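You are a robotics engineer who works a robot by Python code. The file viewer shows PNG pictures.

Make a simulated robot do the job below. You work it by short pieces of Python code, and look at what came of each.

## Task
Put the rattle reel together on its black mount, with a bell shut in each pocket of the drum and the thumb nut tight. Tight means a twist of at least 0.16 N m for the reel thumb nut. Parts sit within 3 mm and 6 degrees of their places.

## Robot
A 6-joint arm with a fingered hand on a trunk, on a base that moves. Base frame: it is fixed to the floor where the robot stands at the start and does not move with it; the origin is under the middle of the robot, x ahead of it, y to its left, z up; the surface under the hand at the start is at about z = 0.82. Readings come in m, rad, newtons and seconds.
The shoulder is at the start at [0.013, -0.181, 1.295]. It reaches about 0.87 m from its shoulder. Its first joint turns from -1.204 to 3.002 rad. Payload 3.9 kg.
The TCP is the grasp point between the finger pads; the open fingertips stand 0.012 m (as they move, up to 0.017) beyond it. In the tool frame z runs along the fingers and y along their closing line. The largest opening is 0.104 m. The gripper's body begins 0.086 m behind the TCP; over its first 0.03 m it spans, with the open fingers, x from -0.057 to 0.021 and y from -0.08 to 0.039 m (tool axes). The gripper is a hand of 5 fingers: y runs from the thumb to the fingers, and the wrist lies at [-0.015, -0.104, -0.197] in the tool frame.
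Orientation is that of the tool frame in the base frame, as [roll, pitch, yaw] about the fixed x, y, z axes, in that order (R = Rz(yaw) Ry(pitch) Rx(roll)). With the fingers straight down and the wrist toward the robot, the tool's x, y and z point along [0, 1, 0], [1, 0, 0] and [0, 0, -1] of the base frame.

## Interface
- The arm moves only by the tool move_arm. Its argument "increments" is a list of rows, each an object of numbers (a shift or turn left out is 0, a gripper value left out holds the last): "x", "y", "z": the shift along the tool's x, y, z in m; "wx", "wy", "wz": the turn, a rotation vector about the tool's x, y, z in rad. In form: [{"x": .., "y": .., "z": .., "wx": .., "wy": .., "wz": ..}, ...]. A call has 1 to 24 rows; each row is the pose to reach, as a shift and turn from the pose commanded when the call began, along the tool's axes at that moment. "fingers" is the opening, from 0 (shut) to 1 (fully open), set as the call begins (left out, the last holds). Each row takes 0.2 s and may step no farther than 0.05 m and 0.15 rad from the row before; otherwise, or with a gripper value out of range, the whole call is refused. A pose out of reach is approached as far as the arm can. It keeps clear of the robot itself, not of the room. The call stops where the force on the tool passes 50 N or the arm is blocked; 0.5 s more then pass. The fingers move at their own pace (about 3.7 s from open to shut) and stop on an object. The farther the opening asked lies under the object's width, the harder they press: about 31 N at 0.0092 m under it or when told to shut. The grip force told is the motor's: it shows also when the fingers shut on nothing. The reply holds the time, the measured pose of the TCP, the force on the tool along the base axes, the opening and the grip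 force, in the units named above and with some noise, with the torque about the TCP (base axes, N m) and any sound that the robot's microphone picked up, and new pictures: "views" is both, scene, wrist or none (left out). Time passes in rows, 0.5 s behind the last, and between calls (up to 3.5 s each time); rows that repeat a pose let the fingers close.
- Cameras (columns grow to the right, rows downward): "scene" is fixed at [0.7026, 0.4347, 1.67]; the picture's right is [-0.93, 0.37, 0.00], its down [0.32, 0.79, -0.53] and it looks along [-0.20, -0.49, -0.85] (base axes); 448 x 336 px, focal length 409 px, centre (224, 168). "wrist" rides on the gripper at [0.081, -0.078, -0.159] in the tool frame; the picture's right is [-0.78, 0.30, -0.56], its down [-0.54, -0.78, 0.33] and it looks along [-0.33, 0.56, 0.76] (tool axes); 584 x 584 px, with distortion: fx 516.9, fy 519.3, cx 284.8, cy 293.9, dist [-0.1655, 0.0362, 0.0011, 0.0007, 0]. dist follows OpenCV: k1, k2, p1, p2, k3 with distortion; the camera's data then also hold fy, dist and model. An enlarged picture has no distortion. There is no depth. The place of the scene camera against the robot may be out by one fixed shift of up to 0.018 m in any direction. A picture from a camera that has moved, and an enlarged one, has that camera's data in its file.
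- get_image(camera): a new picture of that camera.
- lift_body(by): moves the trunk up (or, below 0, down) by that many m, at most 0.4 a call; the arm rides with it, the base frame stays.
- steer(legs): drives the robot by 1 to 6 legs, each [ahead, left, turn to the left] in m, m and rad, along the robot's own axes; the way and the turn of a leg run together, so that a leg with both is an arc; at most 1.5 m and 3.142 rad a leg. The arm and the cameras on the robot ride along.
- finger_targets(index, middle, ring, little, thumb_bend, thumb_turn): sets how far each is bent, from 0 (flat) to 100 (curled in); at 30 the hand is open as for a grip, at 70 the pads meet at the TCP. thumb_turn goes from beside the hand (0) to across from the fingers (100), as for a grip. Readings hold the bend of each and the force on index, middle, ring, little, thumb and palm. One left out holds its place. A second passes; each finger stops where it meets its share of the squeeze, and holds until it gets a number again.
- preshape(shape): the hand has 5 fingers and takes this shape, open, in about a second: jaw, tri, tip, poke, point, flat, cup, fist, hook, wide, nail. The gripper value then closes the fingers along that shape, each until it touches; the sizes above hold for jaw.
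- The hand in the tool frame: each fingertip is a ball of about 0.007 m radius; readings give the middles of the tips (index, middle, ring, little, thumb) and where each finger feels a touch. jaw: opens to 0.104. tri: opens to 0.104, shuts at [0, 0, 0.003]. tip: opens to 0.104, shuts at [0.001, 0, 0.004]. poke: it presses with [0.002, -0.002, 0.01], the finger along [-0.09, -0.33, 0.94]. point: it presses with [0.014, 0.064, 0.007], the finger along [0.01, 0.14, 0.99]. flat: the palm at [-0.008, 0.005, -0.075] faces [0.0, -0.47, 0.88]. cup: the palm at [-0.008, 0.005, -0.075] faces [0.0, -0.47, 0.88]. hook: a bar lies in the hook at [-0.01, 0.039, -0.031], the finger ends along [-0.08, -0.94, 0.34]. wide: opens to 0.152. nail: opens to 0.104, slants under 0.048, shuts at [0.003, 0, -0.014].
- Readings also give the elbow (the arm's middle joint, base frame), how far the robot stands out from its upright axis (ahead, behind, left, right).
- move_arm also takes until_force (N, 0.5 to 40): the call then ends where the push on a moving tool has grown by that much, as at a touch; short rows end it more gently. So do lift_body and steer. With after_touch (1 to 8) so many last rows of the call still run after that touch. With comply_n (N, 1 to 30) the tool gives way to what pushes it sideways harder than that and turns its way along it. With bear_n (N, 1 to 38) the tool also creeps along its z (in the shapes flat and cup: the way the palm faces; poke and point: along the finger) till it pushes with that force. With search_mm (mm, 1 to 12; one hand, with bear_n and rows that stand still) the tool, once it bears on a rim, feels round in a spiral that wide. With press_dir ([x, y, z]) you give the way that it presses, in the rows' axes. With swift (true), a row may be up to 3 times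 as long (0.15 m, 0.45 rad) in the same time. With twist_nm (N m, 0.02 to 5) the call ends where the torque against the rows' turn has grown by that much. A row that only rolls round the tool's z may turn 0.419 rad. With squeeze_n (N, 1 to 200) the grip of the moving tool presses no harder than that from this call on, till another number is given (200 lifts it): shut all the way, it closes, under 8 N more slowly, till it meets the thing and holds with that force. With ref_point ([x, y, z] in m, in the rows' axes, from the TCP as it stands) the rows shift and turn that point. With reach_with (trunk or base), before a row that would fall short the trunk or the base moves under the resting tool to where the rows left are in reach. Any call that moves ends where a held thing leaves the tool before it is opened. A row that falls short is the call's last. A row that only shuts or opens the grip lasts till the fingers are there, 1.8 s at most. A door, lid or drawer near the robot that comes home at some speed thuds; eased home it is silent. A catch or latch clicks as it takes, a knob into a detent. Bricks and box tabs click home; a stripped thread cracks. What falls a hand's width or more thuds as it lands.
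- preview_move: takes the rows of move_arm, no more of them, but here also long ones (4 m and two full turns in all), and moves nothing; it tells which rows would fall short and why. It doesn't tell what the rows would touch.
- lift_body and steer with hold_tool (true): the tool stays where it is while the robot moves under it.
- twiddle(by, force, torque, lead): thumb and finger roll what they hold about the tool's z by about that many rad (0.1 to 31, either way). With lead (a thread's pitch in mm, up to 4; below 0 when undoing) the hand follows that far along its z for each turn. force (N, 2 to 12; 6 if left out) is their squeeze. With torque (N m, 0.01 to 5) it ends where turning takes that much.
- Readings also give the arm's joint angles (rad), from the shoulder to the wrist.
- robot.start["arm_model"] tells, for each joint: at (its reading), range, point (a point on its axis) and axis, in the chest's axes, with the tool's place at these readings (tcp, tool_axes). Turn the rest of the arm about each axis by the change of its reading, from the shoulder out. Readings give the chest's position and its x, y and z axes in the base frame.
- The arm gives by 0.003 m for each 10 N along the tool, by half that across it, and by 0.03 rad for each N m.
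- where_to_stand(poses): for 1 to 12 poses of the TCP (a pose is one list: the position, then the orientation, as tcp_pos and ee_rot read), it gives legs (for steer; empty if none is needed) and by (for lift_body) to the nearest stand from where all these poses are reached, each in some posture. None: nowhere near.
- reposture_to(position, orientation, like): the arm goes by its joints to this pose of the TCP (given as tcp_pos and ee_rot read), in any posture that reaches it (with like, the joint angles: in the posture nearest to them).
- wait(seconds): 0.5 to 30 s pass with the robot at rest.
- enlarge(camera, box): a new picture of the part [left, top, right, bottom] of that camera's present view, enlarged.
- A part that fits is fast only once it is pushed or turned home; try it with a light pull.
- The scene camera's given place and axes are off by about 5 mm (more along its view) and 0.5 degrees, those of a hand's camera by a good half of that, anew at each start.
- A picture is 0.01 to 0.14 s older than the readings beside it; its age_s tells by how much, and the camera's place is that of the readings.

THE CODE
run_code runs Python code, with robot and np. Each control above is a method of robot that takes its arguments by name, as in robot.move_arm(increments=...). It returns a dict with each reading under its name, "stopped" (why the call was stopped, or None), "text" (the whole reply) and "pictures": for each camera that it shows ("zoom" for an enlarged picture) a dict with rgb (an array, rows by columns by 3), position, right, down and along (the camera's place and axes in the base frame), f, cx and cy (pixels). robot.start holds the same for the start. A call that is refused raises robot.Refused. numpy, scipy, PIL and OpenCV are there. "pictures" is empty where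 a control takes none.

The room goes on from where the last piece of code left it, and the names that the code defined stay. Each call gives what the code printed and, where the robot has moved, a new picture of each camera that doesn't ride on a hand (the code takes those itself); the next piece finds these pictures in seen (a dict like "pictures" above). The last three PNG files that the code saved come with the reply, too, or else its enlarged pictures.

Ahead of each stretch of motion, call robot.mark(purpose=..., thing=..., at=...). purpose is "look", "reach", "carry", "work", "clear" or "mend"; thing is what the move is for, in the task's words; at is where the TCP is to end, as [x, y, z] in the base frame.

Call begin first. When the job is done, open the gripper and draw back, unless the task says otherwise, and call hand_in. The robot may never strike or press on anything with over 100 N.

Request:
begin()

```text
The code runs in /workdir/runs/start0.
clock: 0.0
tcp_pos: [0.4741, -0.1873, 1.1083]
ee_rot: [-3.141, 0.0, 1.57]
contact_force: [-0.7, -0.3, 0.4]
ft_torque: [0.03, 0.0, -0.01]
opening: 0.1038
grasp_force: 0.1
shape: jaw
bend: [30.0, 30.0, 30.0, 30.0, 30.0, 97.0]
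finger forces: [0.0, 0.0, 0.0, 0.0, 0.0, 0.0]
fingertips: [[0.0062, 0.0577, 0.0034], [-0.0114, 0.059, 0.0039], [-0.0283, 0.0594, 0.0003], [-0.0431, 0.057, -0.0193], [0.0003, -0.0587, 0.0021]]
joint angles: [0.627, 0.384, 0.0, 2.08, -2.717, 2.011, -2.941]
elbow: [0.217, -0.3036, 1.0598]
trunk travel left (down, up): [-0.398, 0.059]
robot x, y, heading: [0.0015, 0.002, 0.001]
stands out: [0.549, 0.284, 0.284, 0.374]
chest position: [-0.0255, -0.0039, 1.294]
chest axes: [[0.9999, 0.0, -0.0115], [0.0, 1.0, 0.0025], [0.0115, -0.0025, 0.9999]]
at 0 s; pictures: scene
```

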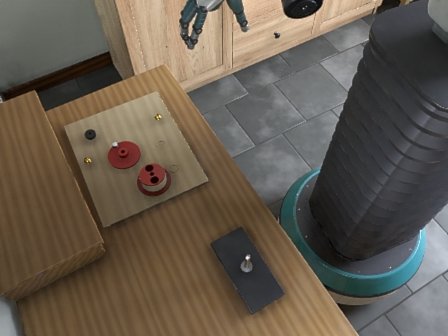

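```python
from PIL import Image
print(robot.start.keys())
print(robot.start['arm_model'])
def sv(p,name): Image.fromarray(p['rgb']).save(name)
r=robot.enlarge(camera='scene',box=[55,85,215,235]); z=r['pictures']['zoom']; sv(z,'a.png'); print({k:v for k,v in z.items() if k!='rgb'}, z['rgb'].shape); print(r['text'])
r=robot.enlarge(camera='scene',box=[200,220,300,320]); z=r['pictures']['zoom']; sv(z,'b.png')
r=robot.get_image(camera='wrist'); z=r['pictures']['wrist']; sv(z,'c.png');print({k:v for k,v in z.items() if k!='rgb'})
print({k:v for k,v in robot.start['pictures']['scene'].items() if k!='rgb'})
```

```text
dict_keys(['stopped', 'text', 'clock', 'tcp_pos', 'ee_rot', 'contact_force', 'ft_torque', 'opening', 'grasp_force', 'shape', 'bend', 'finger forces', 'fingertips', 'joint angles', 'elbow', 'trunk travel left (down, up)', 'robot x, y, heading', 'stands out', 'chest position', 'chest axes', 'pictures', 'arm_model'])
{'at': [0.62622, 0.38397, 0.0, 2.07956, -2.718, 2.00992, -2.94018], 'range': [[-1.15192, 2.96706], [-0.40143, 2.56563], [0.0, 0.0], [0.03491, 2.51327], [-2.86234, 2.86234], [-2.00713, 2.00713], [-3.00197, 3.00197]], 'point': [[0.0386, -0.1083, 0.0013], [0.0386, -0.178, 0.0015], [0.0927, -0.2154, -0.0729], [0.2429, -0.3026, -0.2291], [0.3118, -0.2945, -0.155], [0.3932, -0.1959, 0.0181], [0.4268, -0.1962, -0.0254]], 'axis': [[0.0, -1.0, 0.0025], [-0.8096, -0.0015, -0.5869], [0.0, 0.0, 0.0], [-0.2199, -0.9264, 0.3057], [0.442, 0.1847, 0.8778], [-0.1569, 0.9794, -0.127], [0.6114, -0.0047, -0.7913]], 'slides': [False, False, False, False, False, False, False], 'tcp': [0.5, -0.182, -0.178], 'tool_axes': [[0.0014, 1.0, -0.0048], [0.9999, -0.0013, 0.0121], [0.0121, -0.0048, -0.9999]]}
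{'position': array([0.7026, 0.4347, 1.67  ]), 'right': array([-0.9276,  0.3736,  0.    ]), 'down': array([ 0.3165,  0.786 , -0.531 ]), 'along': array([-0.1984, -0.4926, -0.8474]), 'f': 916.4, 'cx': 423.4, 'cy': 185.9, 'age_s': 0.106} (336, 448, 3)
2.24 times; it has an f, cx and cy of its own
{'position': array([ 0.3964, -0.107 ,  1.2677]), 'right': array([ 0.2957, -0.7761,  0.5569]), 'down': array([-0.7781, -0.5339, -0.3309]), 'along': array([ 0.5543, -0.3356, -0.7618]), 'f': 516.9, 'cx': 284.8, 'cy': 293.9, 'fy': 519.3, 'dist': array([-0.1655,  0.0362,  0.0011,  0.0007,  0.    ]), 'model': 'radial', 'age_s': 0.031}
{'position': array([0.7026, 0.4347, 1.67  ]), 'right': array([-0.9276,  0.3736,  0.    ]), 'down': array([ 0.3165,  0.786 , -0.531 ]), 'along': array([-0.1984, -0.4926, -0.8474]), 'f': 409.1, 'cx': 224.0, 'cy': 168.0, 'age_s': 0.106}
at 0 s; pictures: a.png, b.png, c.png
```

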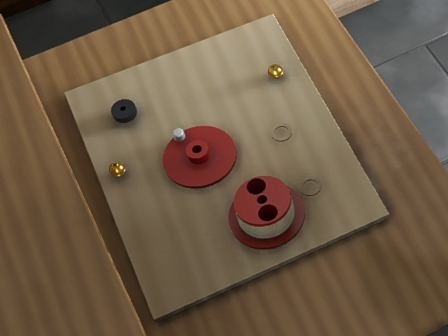

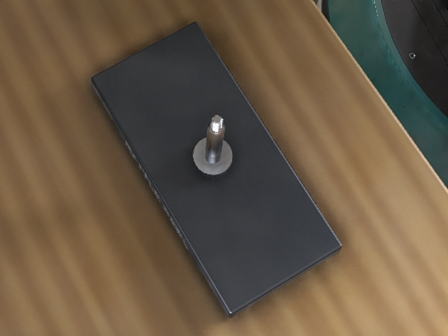

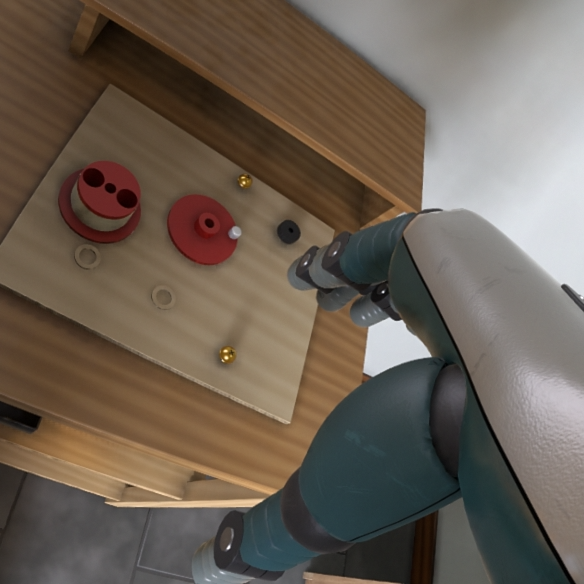

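```python
Z={}
def zoom(cam,box,name=None):
    z=robot.enlarge(camera=cam,box=box)['pictures']['zoom']
    if name: sv(z,name+'.png'); Z[name]=z
    print(name,z['rgb'].shape,z['f'],z['cx'],z['cy'])
    return z
W0=robot.get_image(camera='wrist')['pictures']['wrist']
S0=robot.start['pictures']['scene']
zoom('wrist',[45,150,175,280],'w_drum');zoom('wrist',[160,150,310,300],'w_lid');zoom('wrist',[135,265,255,385],'w_bell');
```

```text
w_drum (584, 584, 3) 2123.6 1038.7 631.2
w_lid (584, 584, 3) 1967.4 486.6 559.8
w_bell (584, 584, 3) 2455.4 725.7 141.9
at 0 s; pictures: w_drum.png, w_lid.png, w_bell.png
```

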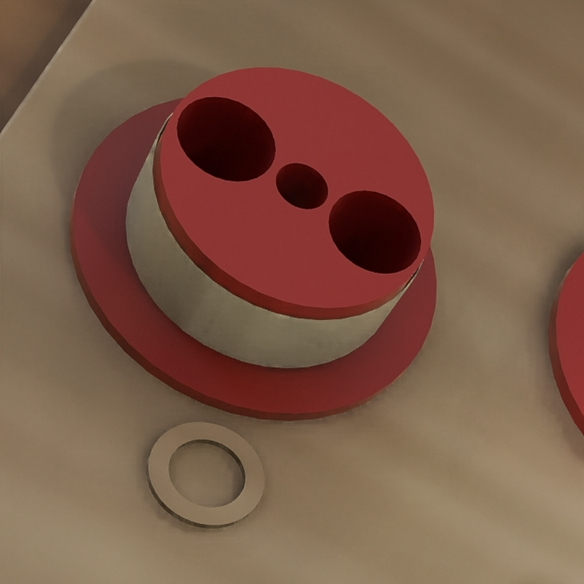

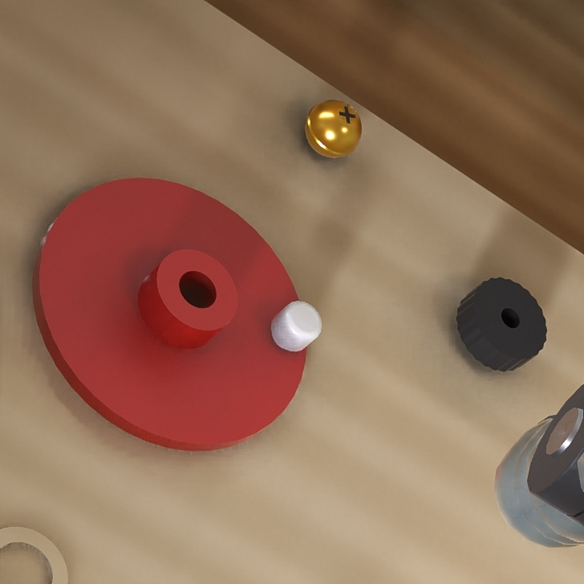

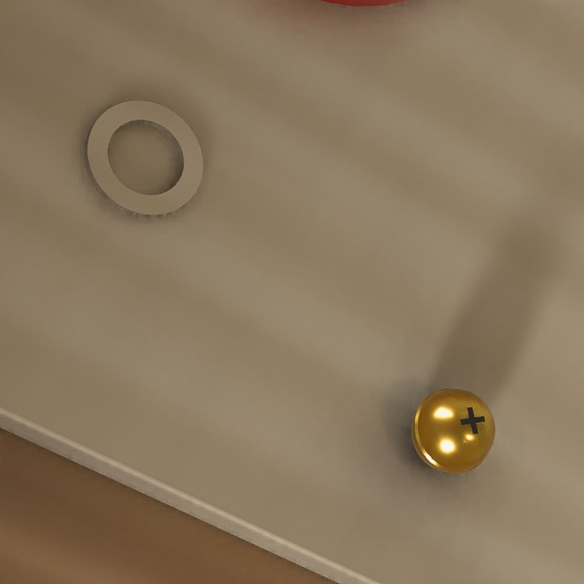

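```python
zoom('scene',[120,150,195,206],'s_drum');zoom('scene',[72,120,147,176],'s_lid');zoom('scene',[217,240,277,285],'s_mount');
```

```text
s_drum (336, 448, 3) 2443.6 621.2 108.3
s_lid (336, 448, 3) 2443.6 907.9 287.5
s_mount (336, 448, 3) 3054.6 52.3 -537.6
at 0 s; pictures: s_drum.png, s_lid.png, s_mount.png
```

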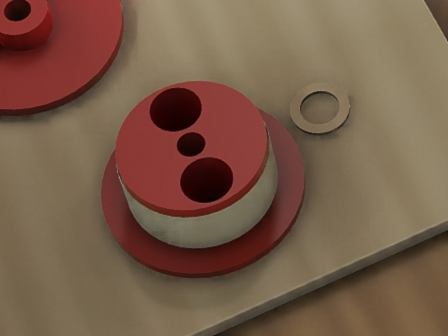

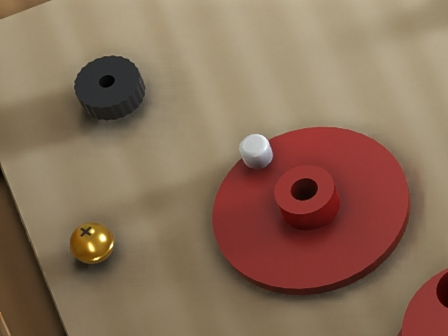

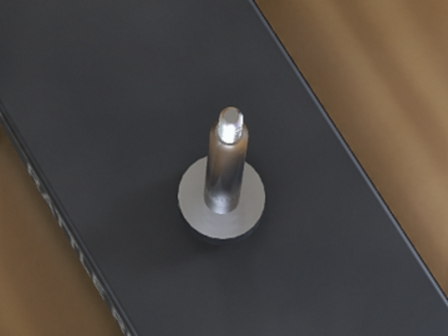

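```python
import cv2
from scipy.spatial.transform import Rotation as Rot
from scipy.optimize import least_squares
np.set_printoptions(precision=4,suppress=True,linewidth=160)
def ray(p,u,v):
    if 'dist' in p and p['dist'] is not None:
        K=np.array([[p['f'],0,p['cx']],[0,p['fy'],p['cy']],[0,0,1.]])
        x,y=cv2.undistortPointsIter(np.array([[[u,v]]],float),K,np.array(p['dist'],float),None,None,(3,100,1e-9))[0,0]
    else: x,y=(u-p['cx'])/p['f'],(v-p['cy'])/p['f']
    d=x*np.array(p['right'])+y*np.array(p['down'])+np.array(p['along'])
    return np.array(p['position']),d/np.linalg.norm(d)
def proj(p,X):
    X=np.atleast_2d(X)-np.array(p['position'])
    c=np.stack([X@p['right'],X@p['down'],X@p['along']],1)
    if 'dist' in p and p['dist'] is not None:
        K=np.array([[p['f'],0,p['cx']],[0,p['fy'],p['cy']],[0,0,1.]])
        return cv2.projectPoints(c,np.zeros(3),np.zeros(3),K,np.array(p['dist'],float))[0][:,0]
    return np.stack([p['cx']+p['f']*c[:,0]/c[:,2],p['cy']+p['f']*c[:,1]/c[:,2]],1)
def onz(p,u,v,z):
    o,d=ray(p,u,v); return o+d*(z-o[2])/d[2]
def tri(*obs):
    A=np.zeros((3,3));b=np.zeros(3);R=[]
    for p,u,v in obs:
        o,d=ray(p,u,v);M=np.eye(3)-np.outer(d,d);A+=M;b+=M@o;R.append((o,M))
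    X=np.linalg.solve(A,b)
    return X,[round(float(np.linalg.norm(M@(X-o))),4) for o,M in R]
print('drum',tri((Z['w_drum'],302,186),(Z['s_drum'],191,144)))
print('pk1',tri((Z['w_drum'],226,139),(Z['s_drum'],206.5,180)))
print('pk2',tri((Z['w_drum'],375,232),(Z['s_drum'],175.5,109)))
print('ring',tri((Z['w_drum'],207,473),(Z['s_drum'],320,107)))
print('lidhub',tri((Z['w_lid'],197,289),(Z['s_lid'],304,188.5)))
print('knob',tri((Z['w_lid'],303,320),(Z['s_lid'],255,145)))
print('nut',tri((Z['w_lid'],510,318),(Z['s_lid'],107,81)))
print('bell1',tri((Z['w_lid'],333,128),(Z['s_lid'],92,243)))
print('bell2',tri((Z['w_bell'],453,430),(S0,158,117)))
print('mount',onz(Z['s_mount'],222,197,0.83),onz(Z['s_mount'],222,197,0.85))
for u,v in [(66,93),(274,15),(388,212),(155,317)]: pass
print('corner',tri((W0,110,85),(S0,105,227)),tri((W0,290,421),(S0,157.5,92)))
```

```text
drum (array([ 0.6755, -0.0844,  0.8622]), [0.0027, 0.0027])
pk1 (array([ 0.6747, -0.0668,  0.8619]), [0.0028, 0.0028])
pk2 (array([ 0.6764, -0.1019,  0.8622]), [0.0025, 0.0025])
ring (array([ 0.6209, -0.1015,  0.8311]), [0.0027, 0.0027])
lidhub (array([ 0.7217, -0.1837,  0.845 ]), [0.0021, 0.0021])
knob (array([ 0.7351, -0.2137,  0.8437]), [0.0022, 0.0022])
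nut (array([ 0.785 , -0.272 ,  0.8407]), [0.002, 0.002])
bell1 (array([ 0.8092, -0.1983,  0.8342]), [0.0025, 0.0025])
bell2 (array([ 0.6095, -0.261 ,  0.8375]), [0.0019, 0.0019])
mount [0.5529 0.1911 0.83  ] [0.5564 0.1969 0.85  ]
corner (array([ 0.8122, -0.0149,  0.8255]), [0.004, 0.004]) (array([ 0.5844, -0.3515,  0.8318]), [0.0027, 0.0027])
at 0 s; pictures: none, as the robot has not moved
```

```python
def circ(p,pts,z):
    P=np.array([onz(p,u,v,z)[:2] for u,v in pts])
    A=np.c_[2*P,np.ones(len(P))];s=np.linalg.lstsq(A,(P**2).sum(1),rcond=None)[0]
    r=np.sqrt(s[2]+s[:2]@s[:2]);return s[:2],round(2*r,4),np.round(np.std(np.linalg.norm(P-s[:2],axis=1)),5)
w=Z['w_drum']
print('top',circ(w,[(266,67),(160,160),(338,307),(434,215),(200,88),(380,118),(220,262)],.862))
print('pocket',circ(w,[(177,128),(215,97),(275,150),(238,181)],.862))
print('bore',circ(w,[(276,181),(297,163),(328,192),(308,209)],.862))
for z in (.828,.832,.836):
  print('flange',z,circ(w,[(73,225),(110,133),(290,412),(436,300),(150,355),(390,382)],z),circ(w,[(126,215),(160,305),(280,367),(370,338)],z))
w=Z['w_lid']
print('hub',circ(w,[(157,280),(188,249),(238,298),(206,330)],.845),circ(w,[(178,285),(193,271),(216,293),(201,308)],.845))
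for z in (.828,.832,.836):
  print('lid',z,circ(w,[(39,270),(135,178),(306,355),(210,441),(260,235),(95,395)],z))
print('nut',circ(w,[(472,308),(500,277),(547,326),(519,358)],.8407))
print('bell',58/1967.4*np.dot(np.array([ 0.8092, -0.1983,  0.8342])-w['position'],w['along']),83/2455.4*np.dot(np.array([ 0.6095, -0.261 ,  0.8375])-w['position'],w['along']))
s=Z['s_mount']
for z in (.83,.84,.85):
  c=circ(s,[(178,197),(222,238),(266,197),(193,167),(253,169)],z);print(z,c)
  for h in (0,.04,.05,.06,.07): print('  ',h,proj(s,[*c[0],z+h]))
zoom('scene',[232,249,262,276],'s_mount2');zoom('scene',[72,120,108,147],'s_nut');zoom('wrist',[268,212,310,254],'w_nut');
```

```text
top (array([ 0.678 , -0.0861]), np.float64(0.0571), np.float64(0.00054))
pocket (array([ 0.6772, -0.0686]), np.float64(0.0201), np.float64(2e-05))
bore (array([ 0.6781, -0.0861]), np.float64(0.0111), np.float64(1e-05))
flange 0.828 (array([ 0.6813, -0.0859]), np.float64(0.0806), np.float64(0.00033)) (array([ 0.6822, -0.0859]), np.float64(0.0605), np.float64(9e-05))
flange 0.832 (array([ 0.6787, -0.0861]), np.float64(0.0799), np.float64(0.00033)) (array([ 0.6796, -0.0861]), np.float64(0.06), np.float64(9e-05))
flange 0.836 (array([ 0.6761, -0.0863]), np.float64(0.0791), np.float64(0.00032)) (array([ 0.677 , -0.0863]), np.float64(0.0594), np.float64(9e-05))
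hub (array([ 0.7237, -0.1856]), np.float64(0.024), np.float64(2e-05)) (array([ 0.7235, -0.1854]), np.float64(0.0111), np.float64(9e-05))
lid 0.828 (array([ 0.7276, -0.1862]), np.float64(0.0804), np.float64(0.00028))
lid 0.832 (array([ 0.7246, -0.1855]), np.float64(0.0797), np.float64(0.00027))
lid 0.836 (array([ 0.7215, -0.1848]), np.float64(0.079), np.float64(0.00027))
nut (array([ 0.7871, -0.2738]), np.float64(0.0274), np.float64(0.0002))
bell 0.01738454099827183 0.01681803269121121
0.83 (array([0.5528, 0.191 ]), np.float64(0.0242), np.float64(0.00026))
   0 [[222.2925 196.6189]]
   0.04 [[229.2542 148.2999]]
   0.05 [[231.0846 135.5954]]
   0.06 [[232.9534 122.6252]]
   0.07 [[234.8615 109.3811]]
0.84 (array([0.5546, 0.1939]), np.float64(0.0239), np.float64(0.00026))
   0 [[222.2925 196.6189]]
   0.04 [[229.3416 147.6936]]
   0.05 [[231.1961 134.8216]]
   0.06 [[233.09   121.6771]]
   0.07 [[235.0243 108.2514]]
0.85 (array([0.5563, 0.1968]), np.float64(0.0236), np.float64(0.00026))
   0 [[222.2925 196.6189]]
   0.04 [[229.4311 147.0719]]
   0.05 [[231.3105 134.028 ]]
   0.06 [[233.2301 120.7044]]
   0.07 [[235.1914 107.0919]]
s_mount2 (336, 448, 3) 5090.9 -62.2 -1008.0
s_nut (336, 448, 3) 5090.9 1891.6 597.3
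w_nut (584, 584, 3) 7112.8 234.1 1128.8
at 0 s; pictures: s_mount2.png, s_nut.png, w_nut.png
```

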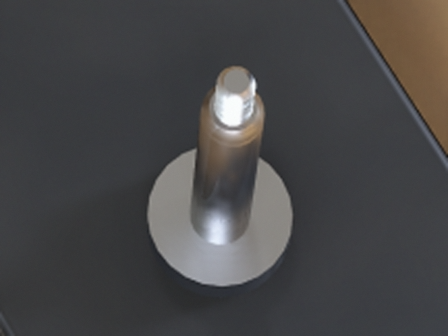

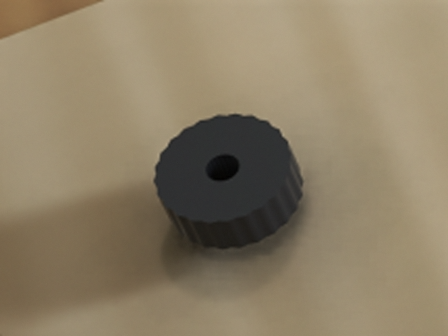

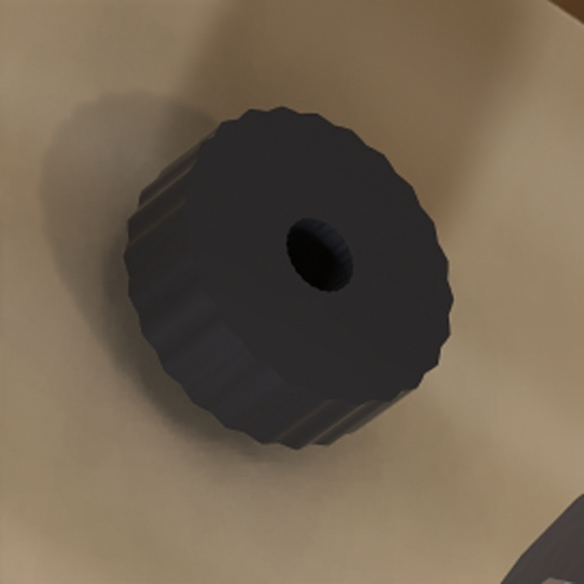

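```python
print('table edge',onz(S0,164,65,.82),onz(S0,358,335,.82),onz(S0,270,212,.82))
print('wrist edge',onz(W0,0,393,.82),onz(W0,270,492,.82),onz(W0,365,340,.82))
print('shelf',tri((W0,421,209),(S0,36,91)))
for z in (.9,.92,.94): print(z,onz(S0,36,91,z),onz(S0,103,246,z),onz(W0,421,209,z),onz(W0,105,0,z))
print('shelf foot',tri((W0,73,52),(S0,104,255)))
AM=robot.start['arm_model']
q0=np.array(AM['at']);PT=np.array(AM['point']);AX=np.array(AM['axis']);RG=np.array(AM['range'])
def fk(q):
    R=np.eye(3);t=np.zeros(3);pts=[]
    for i in range(7):
        pts.append(R@PT[i]+t)
        if i==2: continue
        Ri=Rot.from_rotvec(AX[i]/np.linalg.norm(AX[i])*(q[i]-q0[i])).as_matrix()
        t=R@(PT[i]-Ri@PT[i])+t;R=R@Ri
    return R@np.array(AM['tcp'])+t,R@np.array(AM['tool_axes']).T,np.array(pts)
def Rdown(yaw):
    return Rot.from_euler('z',yaw).as_matrix()@np.array([[0,1,0],[1,0,0],[0,0,-1.]])
idx=[0,1,3,4,5,6]
def ik(p,R,base=(0,0,0),dz=0,qi=None):
    Rb=Rot.from_euler('z',base[2]).as_matrix();c=np.array([base[0],base[1],0])+Rb@np.array([-0.027,-0.006,1.294+dz])
    Rc=Rb@np.array(robot.start['chest axes']).T
    pl=Rc.T@(np.array(p)-c);Rl=Rc.T@R
    def f(x):
        q=np.zeros(7);q[idx]=x;a,b,_=fk(q);return np.r_[a-pl,0.3*Rot.from_matrix(b@Rl.T).as_rotvec()]
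    x0=np.clip((q0 if qi is None else np.array(qi))[idx],RG[idx,0]+1e-3,RG[idx,1]-1e-3)
    s=least_squares(f,x0,bounds=(RG[idx,0],RG[idx,1]),max_nfev=40)
    q=np.zeros(7);q[idx]=s.x
    return q,np.linalg.norm(s.fun),np.minimum(s.x-RG[idx,0],RG[idx,1]-s.x).min()
T={'bell1':[.811,-.2,.84],'bell2':[.611,-.263,.84],'nut':[.787,-.274,.84],'drum':[.678,-.086,.85],'lid':[.724,-.185,.84],'mount':[.556,.19,.86],'mountH':[.556,.19,.95]}
def pose(p,R): return [*map(float,p),*map(float,Rot.from_matrix(R).as_euler('xyz'))]
print(robot.where_to_stand(poses=[pose(p,Rdown(0)) for p in T.values()])['text'])
for k,p in T.items():
    for yaw in (0,.6,1.2):
        print(k,yaw,*ik(p,Rdown(yaw),(0.12,0.08,0),-0.1))
```

```text
table edge [ 0.5334 -0.4529  0.82  ] [0.4046 0.3953 0.82  ] [0.4501 0.0907 0.82  ]
wrist edge [ 0.4832 -0.1028  0.82  ] [ 0.5156 -0.3642  0.82  ] [ 0.7339 -0.4274  0.82  ]
shelf (array([ 0.8734, -0.3894,  0.9161]), [0.0033, 0.0033])
0.9 [ 0.876 -0.402  0.9  ] [0.8132 0.0668 0.9   ] [ 0.8994 -0.4067  0.9   ] [0.8368 0.0296 0.9   ]
0.92 [ 0.8715 -0.3803  0.92  ] [0.8104 0.0764 0.92  ] [ 0.872  -0.3904  0.92  ] [0.8128 0.0222 0.92  ]
0.94 [ 0.867  -0.3586  0.94  ] [0.8075 0.0859 0.94  ] [ 0.8447 -0.3741  0.94  ] [0.7889 0.0148 0.94  ]
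shelf foot (array([0.8314, 0.0429, 0.8132]), [0.0044, 0.0044])
legs: [[-0.075, -0.15, 0.0], [0.0, 0.0, 0.524]]
by: -0.3
bell1 0 [ 0.6922  0.3266  0.      1.1842 -2.8623  1.1668 -3.002 ] 0.0877707219002429 4.440892098500626e-16
bell1 0.6 [ 0.4632  0.4372  0.      1.5885 -2.6727  1.2272 -3.002 ] 0.24304074165378278 4.440892098500626e-16
bell1 1.2 [-1.1519  2.5656  0.      1.0978 -2.2508 -0.8946 -2.2934] 0.18776929778137572 2.220446049250313e-16
bell2 0 [ 0.2056  0.8059  0.      1.7124 -2.3998  1.2098 -3.002 ] 0.01227050969023939 4.440892098500626e-16
bell2 0.6 [-1.0538  2.5586  0.      1.4337 -2.2974 -0.4267 -1.9137] 9.934368574035544e-10 0.0070161653022853265
bell2 1.2 [-1.1466  2.5656  0.      1.2231 -2.5354 -0.8804 -2.1543] 0.023330742815787425 4.440892098500626e-16
nut 0 [ 0.6337  0.4317  0.      1.2431 -2.8498  1.1641 -3.002 ] 0.09498899698295381 4.440892098500626e-16
nut 0.6 [ 0.2806  0.7113  0.      1.7232 -2.4985  1.0891 -3.002 ] 0.2426024426459301 4.440892098500626e-16
nut 1.2 [-1.1519  2.5656  0.      1.0254 -2.4146 -0.9092 -2.1653] 0.1486901827595023 2.220446049250313e-16
drum 0 [ 0.4198  0.2543  0.      1.7241 -2.8623  1.4624 -3.002 ] 0.03716761442606467 4.440892098500626e-16
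drum 0.6 [ 0.2556  0.5308  0.      1.994  -2.4533  1.4061 -3.002 ] 0.17214512051021938 4.440892098500626e-16
drum 1.2 [-0.9957  2.5656  0.      1.5974 -2.0543 -0.67   -2.6038] 0.15182287126000582 4.440892098500626e-16
lid 0 [ 0.4932  0.3857  0.      1.5215 -2.816   1.3209 -3.002 ] 0.053387131698659794 4.440892098500626e-16
lid 0.6 [ 0.2194  0.6893  0.      1.8901 -2.436   1.2058 -3.002 ] 0.19840286391088094 4.440892098500626e-16
lid 1.2 [-1.1403  2.5656  0.      1.2155 -2.2817 -0.8694 -2.319 ] 0.1330054316479346 4.440892098500626e-16
mount 0 [ 0.2238 -0.1319  0.      1.9608 -2.8623  1.5965 -3.002 ] 0.1680114033864041 4.440892098500626e-16
mount 0.6 [ 0.3787 -0.1238  0.      1.9687 -2.7336  1.852  -3.002 ] 0.21270407875797567 4.440892098500626e-16
mount 1.2 [ 0.4237  0.1088  0.      2.2398 -2.1896  2.0071 -3.002 ] 0.29918551990222914 4.440892098500626e-16
mountH 0 [ 0.4085 -0.15    0.      2.0541 -2.8623  1.8535 -3.002 ] 0.1634497295122303 4.440892098500626e-16
mountH 0.6 [ 0.5383 -0.1307  0.      2.0311 -2.658   2.0071 -3.002 ] 0.18174431323249182 4.440892098500626e-16
mountH 1.2 [ 0.5491  0.0881  0.      2.2153 -2.1258  2.0071 -3.002 ] 0.25778851119847684 4.440892098500626e-16
at 0 s; pictures: scene
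```

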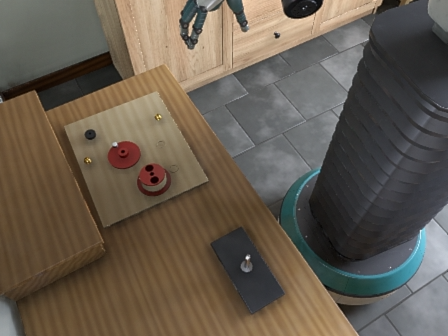

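```python
import time
def rv(a,th):
    K=np.array([[0,-a[2],a[1]],[a[2],0,-a[0]],[-a[1],a[0],0]]);return np.eye(3)+np.sin(th)*K+(1-np.cos(th))*K@K
AXn=AX/np.maximum(np.linalg.norm(AX,axis=1),1e-9)[:,None]
TA=Rot.from_matrix(np.array(AM['tool_axes']).T).as_matrix();TC=np.array(AM['tcp'])
def fkJ(q):
    R=np.eye(3);t=np.zeros(3);P=[];A=[]
    for i in idx:
        P.append(R@PT[i]+t);A.append(R@AXn[i])
        Ri=rv(AXn[i],q[i]-q0[i]);t=R@(PT[i]-Ri@PT[i])+t;R=R@Ri
    p=R@TC+t;P=np.array(P);A=np.array(A)
    return p,R@TA,np.r_[np.cross(A,p-P).T,A.T],P
RC0=Rot.from_matrix(np.array(robot.start['chest axes']).T).as_matrix()
def ik(p,R,base=(0,0,0),dz=0,qi=None):
    Rb=rv([0,0,1],base[2]);c=np.array([base[0],base[1],0])+Rb@np.array([-0.027,-0.006,1.294+dz]);Rc=Rb@RC0
    pl=Rc.T@(np.array(p)-c);Rl=Rc.T@R
    q=np.array([0.4,.4,0,1.7,-2.6,1.4,-2.5]) if qi is None else np.array(qi,float)
    for it in range(40):
        a,b,J,P=fkJ(q);e=np.r_[pl-a,cv2.Rodrigues(Rl@b.T)[0][:,0]]
        if np.linalg.norm(e)<1e-5:break
        d=J.T@np.linalg.solve(J@J.T+1e-5*np.eye(6),e);d*=min(1,.3/np.abs(d).max());q[idx]+=d
    m=np.minimum(q-RG[:,0],RG[:,1]-q)[idx].min()
    return q,np.linalg.norm(e),(m if np.linalg.norm(e)<1e-3 else -9)
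yaws=np.arange(-1.8,0.81,.2)
print('      ',np.round(yaws,1))
for base,dz in [((0.0,0,0),-0.15),((0.1,0,0),-0.1),((0.1,0.0,.5),-0.1),((0.09,0.05,.3),-0.1),((0.1,-0.05,.7),-0.1),((0.0,0.0,.7),-0.15),((0.05,0.0,.6),-0.15)]:
    print(base,dz)
    for k,p in T.items():
        print('%7s'%k,' '.join('%5.2f'%m if m>0 else '   . ' for m in [ik(p,Rdown(y),base,dz)[2] for y in yaws]))
```

```text
[-1.8 -1.6 -1.4 -1.2 -1.  -0.8 -0.6 -0.4 -0.2 -0.   0.2  0.4  0.6  0.8]
(0.0, 0, 0) -0.15
  bell1    .     .     .     .     .     .     .     .     .     .     .     .     .     . 
  bell2    .     .     .     .     .     .     .     .     .     .     .     .     .     . 
    nut    .     .     .     .     .     .     .     .     .     .     .     .     .     . 
   drum    .     .     .     .     .     .     .     .     .     .     .     .     .     . 
    lid    .     .     .     .     .     .     .     .     .     .     .     .     .     . 
  mount    .     .     .     .     .     .     .     .     .     .     .     .     .     . 
 mountH    .     .     .     .     .     .     .     .     .     .     .     .     .     . 
(0.1, 0, 0) -0.1
  bell1    .     .     .     .     .     .     .     .     .     .     .     .     .     . 
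  bell2    .     .     .     .     .     .     .     .   0.05    .     .     .     .     . 
    nut    .     .     .     .     .     .     .     .     .     .     .     .     .     . 
   drum    .     .     .     .     .     .     .     .     .     .     .     .     .     . 
    lid    .     .     .     .     .     .     .     .     .     .     .     .     .     . 
  mount    .     .     .     .     .     .     .     .     .     .     .     .     .     . 
 mountH    .     .     .     .     .     .     .     .     .     .     .     .     .     . 
(0.1, 0.0, 0.5) -0.1
  bell1    .     .     .     .     .     .     .   0.03  0.19  0.11    .     .     .     . 
  bell2    .     .     .   0.10  0.29  0.43    .     .     .     .     .     .     .     . 
    nut    .     .     .     .     .     .   0.12  0.27  0.38  0.10    .     .     .     . 
   drum    .     .     .     .     .     .     .     .     .   0.15  0.31  0.13    .     . 
    lid    .     .     .     .     .     .     .   0.13  0.27  0.43  0.21    .     .     . 
  mount    .     .     .     .     .     .     .     .     .     .     .     .     .     . 
 mountH    .     .     .     .     .     .     .     .     .     .     .     .     .     . 
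(0.09, 0.05, 0.3) -0.1
  bell1    .     .     .     .     .     .     .     .   0.05    .     .     .     .     . 
  bell2    .     .     .     .   0.03  0.15  0.27  0.39  0.53  0.59    .     .     .     . 
    nut    .     .     .     .     .     .     .   0.07  0.01    .     .     .     .     . 
   drum    .     .     .     .     .     .     .     .     .   0.08  0.02    .     .     . 
    lid    .     .     .     .     .     .     .     .   0.14  0.07    .     .     .     . 
  mount    .     .     .     .     .     .     .     .     .     .     .     .     .     . 
 mountH    .     .     .     .     .     .     .     .     .     .     .     .     .     . 
(0.1, -0.05, 0.7) -0.1
  bell1    .     .     .     .     .     .   0.07  0.21  0.36  0.46  0.17    .     .     . 
  bell2    .     .   0.15  0.50    .     .     .     .     .     .     .     .     .     . 
    nut    .     .     .   0.02  0.14  0.26  0.40  0.55    .     .     .     .     .     . 
   drum    .     .     .     .     .     .     .     .   0.11  0.25  0.39  0.54  0.28    . 
    lid    .     .     .     .     .   0.09  0.20  0.32  0.44  0.57    .     .     .     . 
  mount    .     .     .     .     .     .     .     .     .     .     .     .     .     . 
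 mountH    .     .     .     .     .     .     .     .     .     .     .     .     .     . 
(0.0, 0.0, 0.7) -0.15
  bell1    .     .     .     .     .     .     .   0.10  0.19    .     .     .     .     . 
  bell2    .   0.01  0.21    .     .     .     .     .     .     .     .     .     .     . 
    nut    .     .     .     .     .   0.03  0.21  0.39  0.18    .     .     .     .     . 
   drum    .     .     .     .     .     .     .   0.13  0.28  0.44  0.39  0.12    .     . 
    lid    .     .     .     .     .   0.06  0.21  0.37  0.54  0.41  0.11    .     .     . 
  mount    .     .     .     .     .     .     .     .     .     .     .     .     .     . 
 mountH    .     .     .     .     .     .     .     .     .     .     .     .     .     . 
(0.05, 0.0, 0.6) -0.15
  bell1    .     .     .     .     .     .     .   0.10  0.26  0.05    .     .     .     . 
  bell2    .     .   0.03  0.26    .     .     .     .     .     .     .     .     .     . 
    nut    .     .     .     .     .   0.04  0.20  0.37  0.31  0.03    .     .     .     . 
   drum    .     .     .     .     .     .     .   0.02  0.17  0.33  0.40  0.17    .     . 
    lid    .     .     .     .     .     .   0.14  0.29  0.44  0.47  0.21    .     .     . 
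  mount    .     .     .     .     .     .     .     .     .     .     .     .     .     . 
 mountH    .     .     .     .     .     .     .     .     .     .     .     .     .     .
at 0 s; pictures: none, as the robot has not moved
```

```python
QB=[0.4,.4,0,1.7,0.4,-1.4,0.3]
print('      ',np.round(yaws,1))
yaws=np.arange(-1.2,1.61,.2)
print('       ',' '.join('%5.1f'%y for y in yaws))
for base,dz in [((0.0,0,0),-0.15),((0.1,0,0),-0.15),((0.1,0.0,.3),-0.15),((0.09,0.05,.3),-0.15),((0.05,0.0,.6),-0.15),((0.08,0.08,.4),-0.2)]:
    print(base,dz)
    for k,p in T.items():
        print('%7s'%k,' '.join('%5.2f'%m if m>0 else '   . ' for m in [ik(p,Rdown(y),base,dz,QB)[2] for y in yaws]))
print(ik(robot.start['tcp_pos'],Rdown(0),(0,0,0),0,QB))
print(ik(T['mount'],Rdown(.5),(0.09,0.05,0.3),-.15,QB))
print(ik(T['mount'],Rdown(.5),(0.09,0.05,0.3),-.15))
print(robot.preview_move(increments=[{'z':0.1},{'z':0.2,'y':0.1,'x':-0.07},{'z':0.2,'y':0.1,'x':-0.07,'wz':-0.6}])['text'])
```

```text
[-1.8 -1.6 -1.4 -1.2 -1.  -0.8 -0.6 -0.4 -0.2 -0.   0.2  0.4  0.6  0.8]
         -1.2  -1.0  -0.8  -0.6  -0.4  -0.2  -0.0   0.2   0.4   0.6   0.8   1.0   1.2   1.4   1.6
(0.0, 0, 0) -0.15
  bell1    .     .     .     .     .     .     .     .     .     .     .     .     .     .     . 
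  bell2  0.27  0.29  0.31  0.34  0.38  0.43  0.48  0.50  0.47  0.43  0.38  0.32  0.26  0.22    . 
    nut    .     .     .     .     .     .     .     .     .     .     .     .     .     .     . 
   drum    .   0.04  0.04  0.04  0.06  0.08  0.12  0.16  0.20  0.24  0.28  0.31    .     .     . 
    lid    .     .     .   0.24  0.26  0.29  0.32  0.36  0.39    .     .     .     .     .     . 
  mount    .     .     .     .     .     .     .     .     .     .     .     .     .     .     . 
 mountH    .     .     .     .     .     .     .     .     .     .     .     .     .     .     . 
(0.1, 0, 0) -0.15
  bell1    .     .   0.24  0.26  0.28  0.31  0.35  0.38  0.42  0.45    .     .     .     .     . 
  bell2  0.22  0.24  0.27  0.31  0.34  0.34  0.33  0.34  0.34  0.33  0.29  0.23  0.14  0.04    . 
    nut  0.27  0.33  0.35  0.38  0.41  0.44  0.49  0.52  0.56  0.58    .     .     .     .     . 
   drum    .     .     .     .     .     .     .   0.05  0.10  0.16  0.22  0.24  0.18  0.12  0.07
    lid  0.14  0.14  0.15  0.17  0.20  0.24  0.29  0.34  0.39  0.43  0.40  0.35  0.30  0.26    . 
  mount    .     .     .     .     .     .     .     .     .     .     .     .     .     .     . 
 mountH    .     .     .     .     .     .     .     .     .     .     .     .     .     .     . 
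(0.1, 0.0, 0.3) -0.15
  bell1  0.42  0.47  0.51  0.55  0.59  0.61  0.63  0.64  0.63  0.60  0.56  0.50  0.42    .     . 
  bell2    .   0.02  0.08  0.17  0.28  0.31  0.30    .     .     .     .   0.55  0.64  0.62  0.38
    nut  0.36  0.41  0.46  0.51  0.55  0.59  0.62  0.64  0.63  0.60  0.54  0.46  0.40    .     . 
   drum  0.10  0.18  0.21  0.23  0.26  0.31  0.34  0.33  0.32  0.32  0.31  0.28  0.23  0.16  0.07
    lid  0.16  0.23  0.29  0.34  0.38  0.41  0.44  0.47  0.49  0.50  0.47  0.42  0.33  0.23  0.12
  mount    .     .     .     .     .     .     .     .     .     .     .     .     .     .     . 
 mountH    .     .     .     .     .     .     .     .     .     .     .     .     .     .     . 
(0.09, 0.05, 0.3) -0.15
  bell1  0.49  0.52  0.56  0.60  0.64  0.66  0.68  0.68  0.67  0.64  0.59  0.38    .     .     . 
  bell2    .   0.05  0.15  0.30  0.38    .     .     .     .     .     .     .   0.79  0.59  0.34
    nut  0.44  0.48  0.53  0.58  0.62  0.66  0.69  0.70  0.68  0.63  0.56    .     .     .     . 
   drum  0.09  0.17  0.23  0.27  0.30  0.32  0.33  0.35  0.37  0.38  0.38  0.35  0.29  0.20  0.09
    lid  0.19  0.25  0.31  0.36  0.41  0.46  0.50  0.55  0.57  0.57  0.52  0.45  0.34  0.23  0.12
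  mount    .     .     .     .     .     .     .     .     .     .     .     .     .     .     . 
 mountH    .     .     .     .     .     .     .     .     .     .     .     .     .     .     . 
(0.05, 0.0, 0.6) -0.15
  bell1  0.39  0.42  0.47  0.52  0.59  0.66  0.72  0.77  0.79  0.76  0.69  0.59    .     .     . 
  bell2  0.05    .     .     .     .     .     .     .     .     .     .     .     .     .     . 
    nut  0.32  0.38  0.45  0.54  0.65  0.77  0.88  0.96  0.96  0.89  0.75  0.58    .     .     . 
   drum    .   0.01  0.07  0.14  0.20  0.27  0.36  0.48  0.54  0.57  0.61  0.68  0.68  0.54  0.38
    lid  0.06  0.13  0.20  0.29  0.41  0.55  0.71  0.72  0.74  0.80  0.88  0.88  0.69  0.49  0.30
  mount    .     .     .     .     .     .     .     .     .   0.03  0.10  0.18  0.19  0.14  0.09
 mountH    .     .     .     .     .     .     .     .     .   0.02  0.08  0.02    .     .     . 
(0.08, 0.08, 0.4) -0.2
  bell1  0.37  0.40  0.44  0.48  0.52  0.56  0.60  0.62  0.61  0.57  0.51  0.47    .     .     . 
  bell2    .     .     .     .     .     .     .     .     .     .     .     .     .     .   0.65
    nut  0.34  0.38  0.43  0.49  0.55  0.62  0.67  0.69  0.66  0.59  0.49    .     .     .     . 
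   drum    .     .   0.04  0.08  0.12  0.16  0.23  0.33  0.43  0.50  0.52  0.48  0.39  0.27  0.13
    lid  0.05  0.11  0.17  0.24  0.32  0.42  0.54  0.64  0.70  0.70  0.63  0.51  0.36  0.20  0.06
  mount    .     .     .     .     .     .     .     .     .     .     .   0.01    .     .     . 
 mountH    .     .     .     .     .     .     .     .     .     .     .     .     .     .     . 
(array([ 0.627 , -0.214 ,  0.    ,  2.1047, -0.2431, -2.0625, -0.1228]), np.float64(4.724501960536518e-08), np.float64(-0.055323165168822186))
(array([ 0.3626, -0.7942,  0.    ,  1.8134, -0.6414, -1.4817, -0.3455]), np.float64(8.526271640825409e-07), np.float64(-0.3927275684070229))
(array([ 0.3536, -0.3671,  0.    ,  1.9947, -3.3749,  1.6923, -3.4376]), np.float64(3.1705268620728225e-07), np.float64(-0.5125644308178212))
would fall short: row 2, 3 (row 2: joint 6 at its end (1 is at the shoulder); short by 0.109 m and 0.0 rad; another posture of the arm reaches the last pose; with reach_with the robot looks for a place from which the rows are in reach)
fingertips at the last pose, as now bent (base frame): [[0.617, -0.219, 0.907], [0.627, -0.233, 0.906], [0.637, -0.247, 0.91], [0.643, -0.26, 0.929], [0.523, -0.29, 0.908]]
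at 0 s; pictures: scene
```

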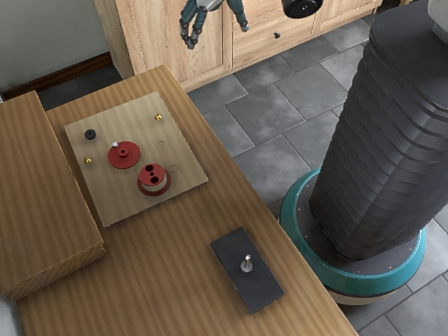

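```python
nT=np.array([0.989,0.150]);dT=0.459
import itertools
QA=[0.4,.4,0,1.7,-2.6,1.4,-2.5]
def best(p,base,dz,Q,hs=(0,0.07),ys=np.arange(-1.2,1.61,.2)):
    b=(-9,None)
    for y in ys:
        q=Q;ms=[]
        for h in hs:
            q,e,m=ik(np.array(p)+[0,0,h],Rdown(y),base,dz,q);ms.append(m)
            if m<=b[0] or m<0:break
        if min(ms)>b[0]: b=(min(ms),y)
    return b
t0=time.time();res={'A':[],'B':[]}
for nm,Q in (('A',QA),('B',QB)):
  for gap in (0.07,0.14,0.21):
    for by in (-0.05,0.05,0.15,0.25,0.35):
      bx=(dT-0.284-gap-nT[1]*by)/nT[0]
      for h in (0,0.25,0.5,0.75,1.0):
        for dz in (-0.05,-0.15):
            out=[]
            for k in ('mount','nut','bell1','bell2','drum','lid'):
                out.append(best(T[k],(bx,by,h),dz,Q,ys=np.arange(-1.5,1.6,.3)))
                if out[-1][0]<0:break
            if len(out)==6 and out[-1][0]>0: res[nm].append((min(o[0] for o in out),round(bx,3),by,h,dz,np.round(out,2).tolist()))
    print(time.time()-t0)
  for r in sorted(res[nm],reverse=True)[:8]: print(nm,r)
```

```text
2.7096807956695557
5.447472095489502
8.42151951789856
12.129780054092407
17.058628797531128
21.686944246292114
B (np.float64(0.2534388246145227), np.float64(0.028), 0.05, 0.5, -0.05, [[0.25, 1.2], [0.81, -0.3], [0.68, 0.0], [0.62, 1.5], [0.68, 0.6], [0.83, 0.3]])
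B (np.float64(0.12813600105771383), np.float64(0.043), -0.05, 0.5, -0.05, [[0.13, 1.5], [0.8, 0.3], [0.8, 0.3], [0.72, 1.5], [0.51, 0.6], [0.69, 0.6]])
B (np.float64(0.12327124486330254), np.float64(0.013), 0.15, 0.5, -0.15, [[0.12, -0.3], [0.57, -0.3], [0.57, -0.3], [0.19, 1.5], [0.82, 0.6], [0.8, 0.3]])
B (np.float64(0.08465958956784636), np.float64(0.043), -0.05, 0.5, -0.15, [[0.08, 1.5], [0.58, 0.3], [0.57, 0.3], [0.77, 1.5], [0.28, 0.9], [0.47, 0.6]])
B (np.float64(0.07799479943658838), np.float64(0.083), 0.15, 0.25, -0.05, [[0.08, 1.2], [0.66, -0.3], [0.64, -0.3], [0.89, 0.9], [0.58, 0.6], [0.73, 0.3]])
B (np.float64(0.050578957906765254), np.float64(-0.028), -0.05, 0.75, -0.05, [[0.43, 1.2], [0.78, 0.0], [0.49, 0.0], [0.05, -1.2], [0.81, 0.9], [1.0, 0.6]])
B (np.float64(0.011373084325867922), np.float64(0.028), 0.05, 0.25, -0.15, [[0.01, 1.5], [0.64, -0.3], [0.38, -0.3], [0.61, 0.6], [0.31, 0.0], [0.47, 0.3]])
at 0 s; pictures: none, as the robot has not moved
```

```python
def smin(q):
    J=fkJ(q)[2].copy();J[3:]*=0.25;return np.linalg.svd(J,compute_uv=False)[-1]
ys=np.arange(0.0,-0.66,-0.08)
for nm,Q in (('A',QA),('B',QB)):
 for dz in (0,-0.07,-0.14):
  print(nm,dz,'  '.join('%13.2f'%y for y in ys))
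  for x in np.arange(.38,.75,.06):
    row=[]
    for y in ys:
        m,yw=best([x,y,.85],(0,0,0),dz,Q,hs=(0,.08),ys=np.arange(-1.8,1.01,.1))
        row.append('%4.2f/%4.1f/%4.2f'%(m,yw,smin(ik([x,y,.85],Rdown(yw),(0,0,0),dz,Q)[0])) if m>0 else '      .       ')
    print('%4.2f '%x,' '.join(row))
```

```text
A 0          0.00          -0.08          -0.16          -0.24          -0.32          -0.40          -0.48          -0.56          -0.64
0.38        .              .              .        0.14/ 0.0/0.09 0.31/-0.1/0.09 0.41/-0.2/0.07 0.33/-0.6/0.07 0.33/-0.9/0.07 0.51/-0.9/0.06
0.44        .              .              .        0.06/-0.1/0.10 0.20/-0.2/0.10 0.29/-0.3/0.09 0.37/-0.5/0.08 0.38/-0.7/0.08 0.34/-0.9/0.07
0.50        .              .              .        0.00/-0.1/0.11 0.08/-0.2/0.11 0.17/-0.4/0.10 0.21/-0.5/0.09 0.25/-0.7/0.08 0.17/-0.9/0.05
0.56        .              .              .              .              .        0.09/-0.4/0.10 0.07/-0.6/0.09 0.10/-0.7/0.06       .       
0.62        .              .              .              .              .              .              .              .              .       
0.68        .              .              .              .              .              .              .              .              .       
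0.74        .              .              .              .              .              .              .              .              .       
A -0.07          0.00          -0.08          -0.16          -0.24          -0.32          -0.40          -0.48          -0.56          -0.64
0.38        .              .        0.00/ 0.1/0.08 0.25/ 0.0/0.08 0.37/ 0.0/0.06 0.31/-0.6/0.06 0.30/-1.0/0.06 0.34/-1.2/0.06 0.37/-1.3/0.06
0.44        .              .              .        0.13/-0.1/0.09 0.30/-0.2/0.09 0.39/-0.3/0.08 0.48/-0.5/0.07 0.49/-0.7/0.07 0.43/-0.9/0.07
0.50        .              .              .        0.05/-0.1/0.11 0.14/-0.2/0.11 0.25/-0.4/0.10 0.27/-0.5/0.10 0.31/-0.7/0.09 0.22/-0.9/0.07
0.56        .              .              .              .        0.04/-0.3/0.12 0.14/-0.4/0.11 0.12/-0.6/0.10 0.14/-0.7/0.08       .       
0.62        .              .              .              .              .        0.03/-0.4/0.10       .              .              .       
0.68        .              .              .              .              .              .              .              .              .       
0.74        .              .              .              .              .              .              .              .              .       
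A -0.14          0.00          -0.08          -0.16          -0.24          -0.32          -0.40          -0.48          -0.56          -0.64
0.38        .              .        0.03/ 0.2/0.07 0.25/ 0.1/0.06 0.31/-0.2/0.04 0.41/-0.7/0.04 0.45/-1.1/0.04 0.36/-1.4/0.05 0.46/-1.4/0.04
0.44        .              .              .        0.18/-0.1/0.08 0.38/-0.2/0.07 0.50/-0.4/0.06 0.56/-0.5/0.05 0.57/-0.7/0.05 0.47/-0.9/0.06
0.50        .              .              .        0.09/-0.1/0.10 0.20/-0.3/0.09 0.31/-0.4/0.09 0.33/-0.6/0.09 0.30/-0.7/0.08 0.25/-0.9/0.07
0.56        .              .              .              .        0.08/-0.3/0.11 0.14/-0.4/0.11 0.15/-0.6/0.10 0.14/-0.7/0.09 0.02/-0.8/0.05
0.62        .              .              .              .              .        0.02/-0.4/0.10       .              .              .       
0.68        .              .              .              .              .              .              .              .              .       
0.74        .              .              .              .              .              .              .              .              .       
B 0          0.00          -0.08          -0.16          -0.24          -0.32          -0.40          -0.48          -0.56          -0.64
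0.38        .        0.06/ 1.0/0.09 0.23/ 0.7/0.09 0.32/ 1.0/0.09 0.45/ 1.0/0.08 0.66/ 1.0/0.07 0.85/ 0.8/0.06 0.91/ 0.6/0.05 0.99/ 0.2/0.05
0.44        .        0.14/ 1.0/0.11 0.30/ 0.5/0.10 0.43/ 0.7/0.10 0.58/ 0.8/0.10 0.73/ 0.8/0.09 0.87/ 0.5/0.07 1.03/ 0.2/0.06 1.08/-0.3/0.06
0.50        .        0.20/ 1.0/0.12 0.36/ 0.6/0.12 0.48/ 0.2/0.12 0.58/ 0.3/0.11 0.72/ 0.2/0.11 0.83/ 0.1/0.09 0.90/-0.1/0.07 0.79/-0.7/0.06
0.56  0.06/ 1.0/0.11 0.25/ 1.0/0.11 0.40/ 0.8/0.12 0.52/ 0.4/0.12 0.61/ 0.0/0.12 0.70/ 0.0/0.11 0.79/-0.1/0.08 0.80/-0.5/0.06       .       
0.62  0.12/ 1.0/0.06 0.28/ 1.0/0.06 0.44/ 1.0/0.06 0.55/ 0.7/0.07 0.66/ 0.4/0.08 0.76/ 0.2/0.06 0.64/-0.4/0.05       .              .       
0.68  0.03/ 0.2/0.01 0.24/ 0.6/0.01 0.37/ 0.5/0.03 0.47/ 0.3/0.04 0.52/-0.1/0.04       .              .              .              .       
0.74        .              .              .              .              .              .              .              .              .       
B -0.07          0.00          -0.08          -0.16          -0.24          -0.32          -0.40          -0.48          -0.56          -0.64
0.38        .              .        0.08/ 0.3/0.07 0.22/ 1.0/0.07 0.36/ 1.0/0.06 0.21/-0.7/0.06 0.69/ 1.0/0.05 0.77/ 0.8/0.04 0.84/ 0.4/0.04
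0.44        .        0.03/ 0.8/0.09 0.15/ 0.3/0.09 0.29/ 0.7/0.08 0.51/ 0.9/0.08 0.67/ 0.8/0.07 0.83/ 0.6/0.06 0.99/ 0.3/0.05 1.06/-0.3/0.06
0.50        .        0.12/ 0.8/0.11 0.24/ 0.3/0.11 0.30/-0.3/0.11 0.43/ 0.4/0.10 0.60/ 0.3/0.09 0.72/ 0.1/0.08 0.78/-0.1/0.07 0.81/-0.3/0.06
0.56  0.03/ 1.0/0.12 0.21/ 0.9/0.12 0.31/ 0.4/0.12 0.39/-0.1/0.12 0.43/ 0.2/0.12 0.53/ 0.1/0.11 0.63/ 0.0/0.09 0.72/-0.2/0.07 0.50/-0.7/0.03
0.62  0.11/ 1.0/0.08 0.27/ 1.0/0.09 0.40/ 0.7/0.10 0.48/ 0.3/0.12 0.54/-0.2/0.12 0.61/-0.1/0.10 0.71/-0.2/0.07 0.42/-0.6/0.03       .       
0.68  0.13/ 0.8/0.02 0.28/ 0.9/0.02 0.41/ 0.8/0.04 0.52/ 0.7/0.03 0.62/ 0.3/0.05 0.62/-0.3/0.05       .              .              .       
0.74        .              .              .              .              .              .              .              .              .       
B -0.14          0.00          -0.08          -0.16          -0.24          -0.32          -0.40          -0.48          -0.56          -0.64
0.38        .              .              .        0.16/ 1.0/0.05 0.02/-0.3/0.04 0.03/-0.8/0.04 0.02/-1.2/0.04 0.67/ 0.9/0.03 0.79/ 0.5/0.03
0.44        .              .        0.00/ 0.1/0.08 0.17/ 0.8/0.07 0.44/ 0.8/0.06 0.63/ 0.8/0.05 0.79/ 0.6/0.04 0.94/ 0.3/0.03 1.04/-0.2/0.04
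0.50        .        0.03/ 0.6/0.10 0.10/ 0.0/0.10 0.14/-0.7/0.11 0.28/ 0.5/0.09 0.46/ 0.3/0.08 0.58/ 0.1/0.07 0.64/-0.1/0.07 0.66/-0.3/0.06
0.56  0.02/ 1.0/0.12 0.13/ 0.7/0.12 0.20/ 0.1/0.12 0.24/-0.5/0.12 0.27/ 0.3/0.11 0.37/ 0.2/0.10 0.47/ 0.0/0.09 0.57/-0.2/0.07 0.71/-0.5/0.04
0.62  0.10/ 1.0/0.09 0.25/ 0.9/0.10 0.31/ 0.4/0.13 0.36/-0.2/0.13 0.38/-0.2/0.12 0.45/-0.1/0.10 0.56/-0.2/0.08 0.70/-0.5/0.05       .       
0.68  0.16/ 1.0/0.02 0.29/ 1.0/0.04 0.43/ 1.0/0.03 0.49/ 0.4/0.08 0.56/ 0.0/0.08 0.65/-0.3/0.07 0.40/-0.5/0.03       .              .       
0.74        .              .        0.32/ 0.2/0.02 0.37/-0.1/0.03       .              .              .              .              .
at 0 s; pictures: none, as the robot has not moved
```

```python
QB=[0.4,.2,0,1.7,0.2,-1.4,0.2]
def score(p,y,base,dz,hs):
    q=QB;s=9
    for h in hs:
        q,e,m=ik(np.array(p)+[0,0,h],Rdown(y),base,dz,q)
        if m<0:return -1
        s=min(s,m,(smin(q)-0.03)*10)
    return s
HS={'mount':(-0.005,.11),'nut':(0,.08),'bell1':(0,.08),'bell2':(0,.08),'drum':(0,.1),'lid':(0,.1)}
out=[];t0=time.time()
for bx,by,h,dz in itertools.product((-0.02,0.01,0.04,0.07),(-0.04,0,0.04,0.08,0.12),(0.4,0.5,0.6,0.7),(0,-0.04)):
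    o=[]
    for k in HS:
        o.append(max((score(T[k],y,(bx,by,h),dz,HS[k]),y) for y in np.arange(-.3,1.3,.3)))
        if o[-1][0]<0.15:break
    else: out.append((round(min(a[0] for a in o),3),bx,by,h,dz,np.round(o,2).tolist()))
for o in sorted(out,reverse=True)[:12]:print(o)
print(time.time()-t0)
```

```text
7.802995920181274
at 0 s; pictures: none, as the robot has not moved
```

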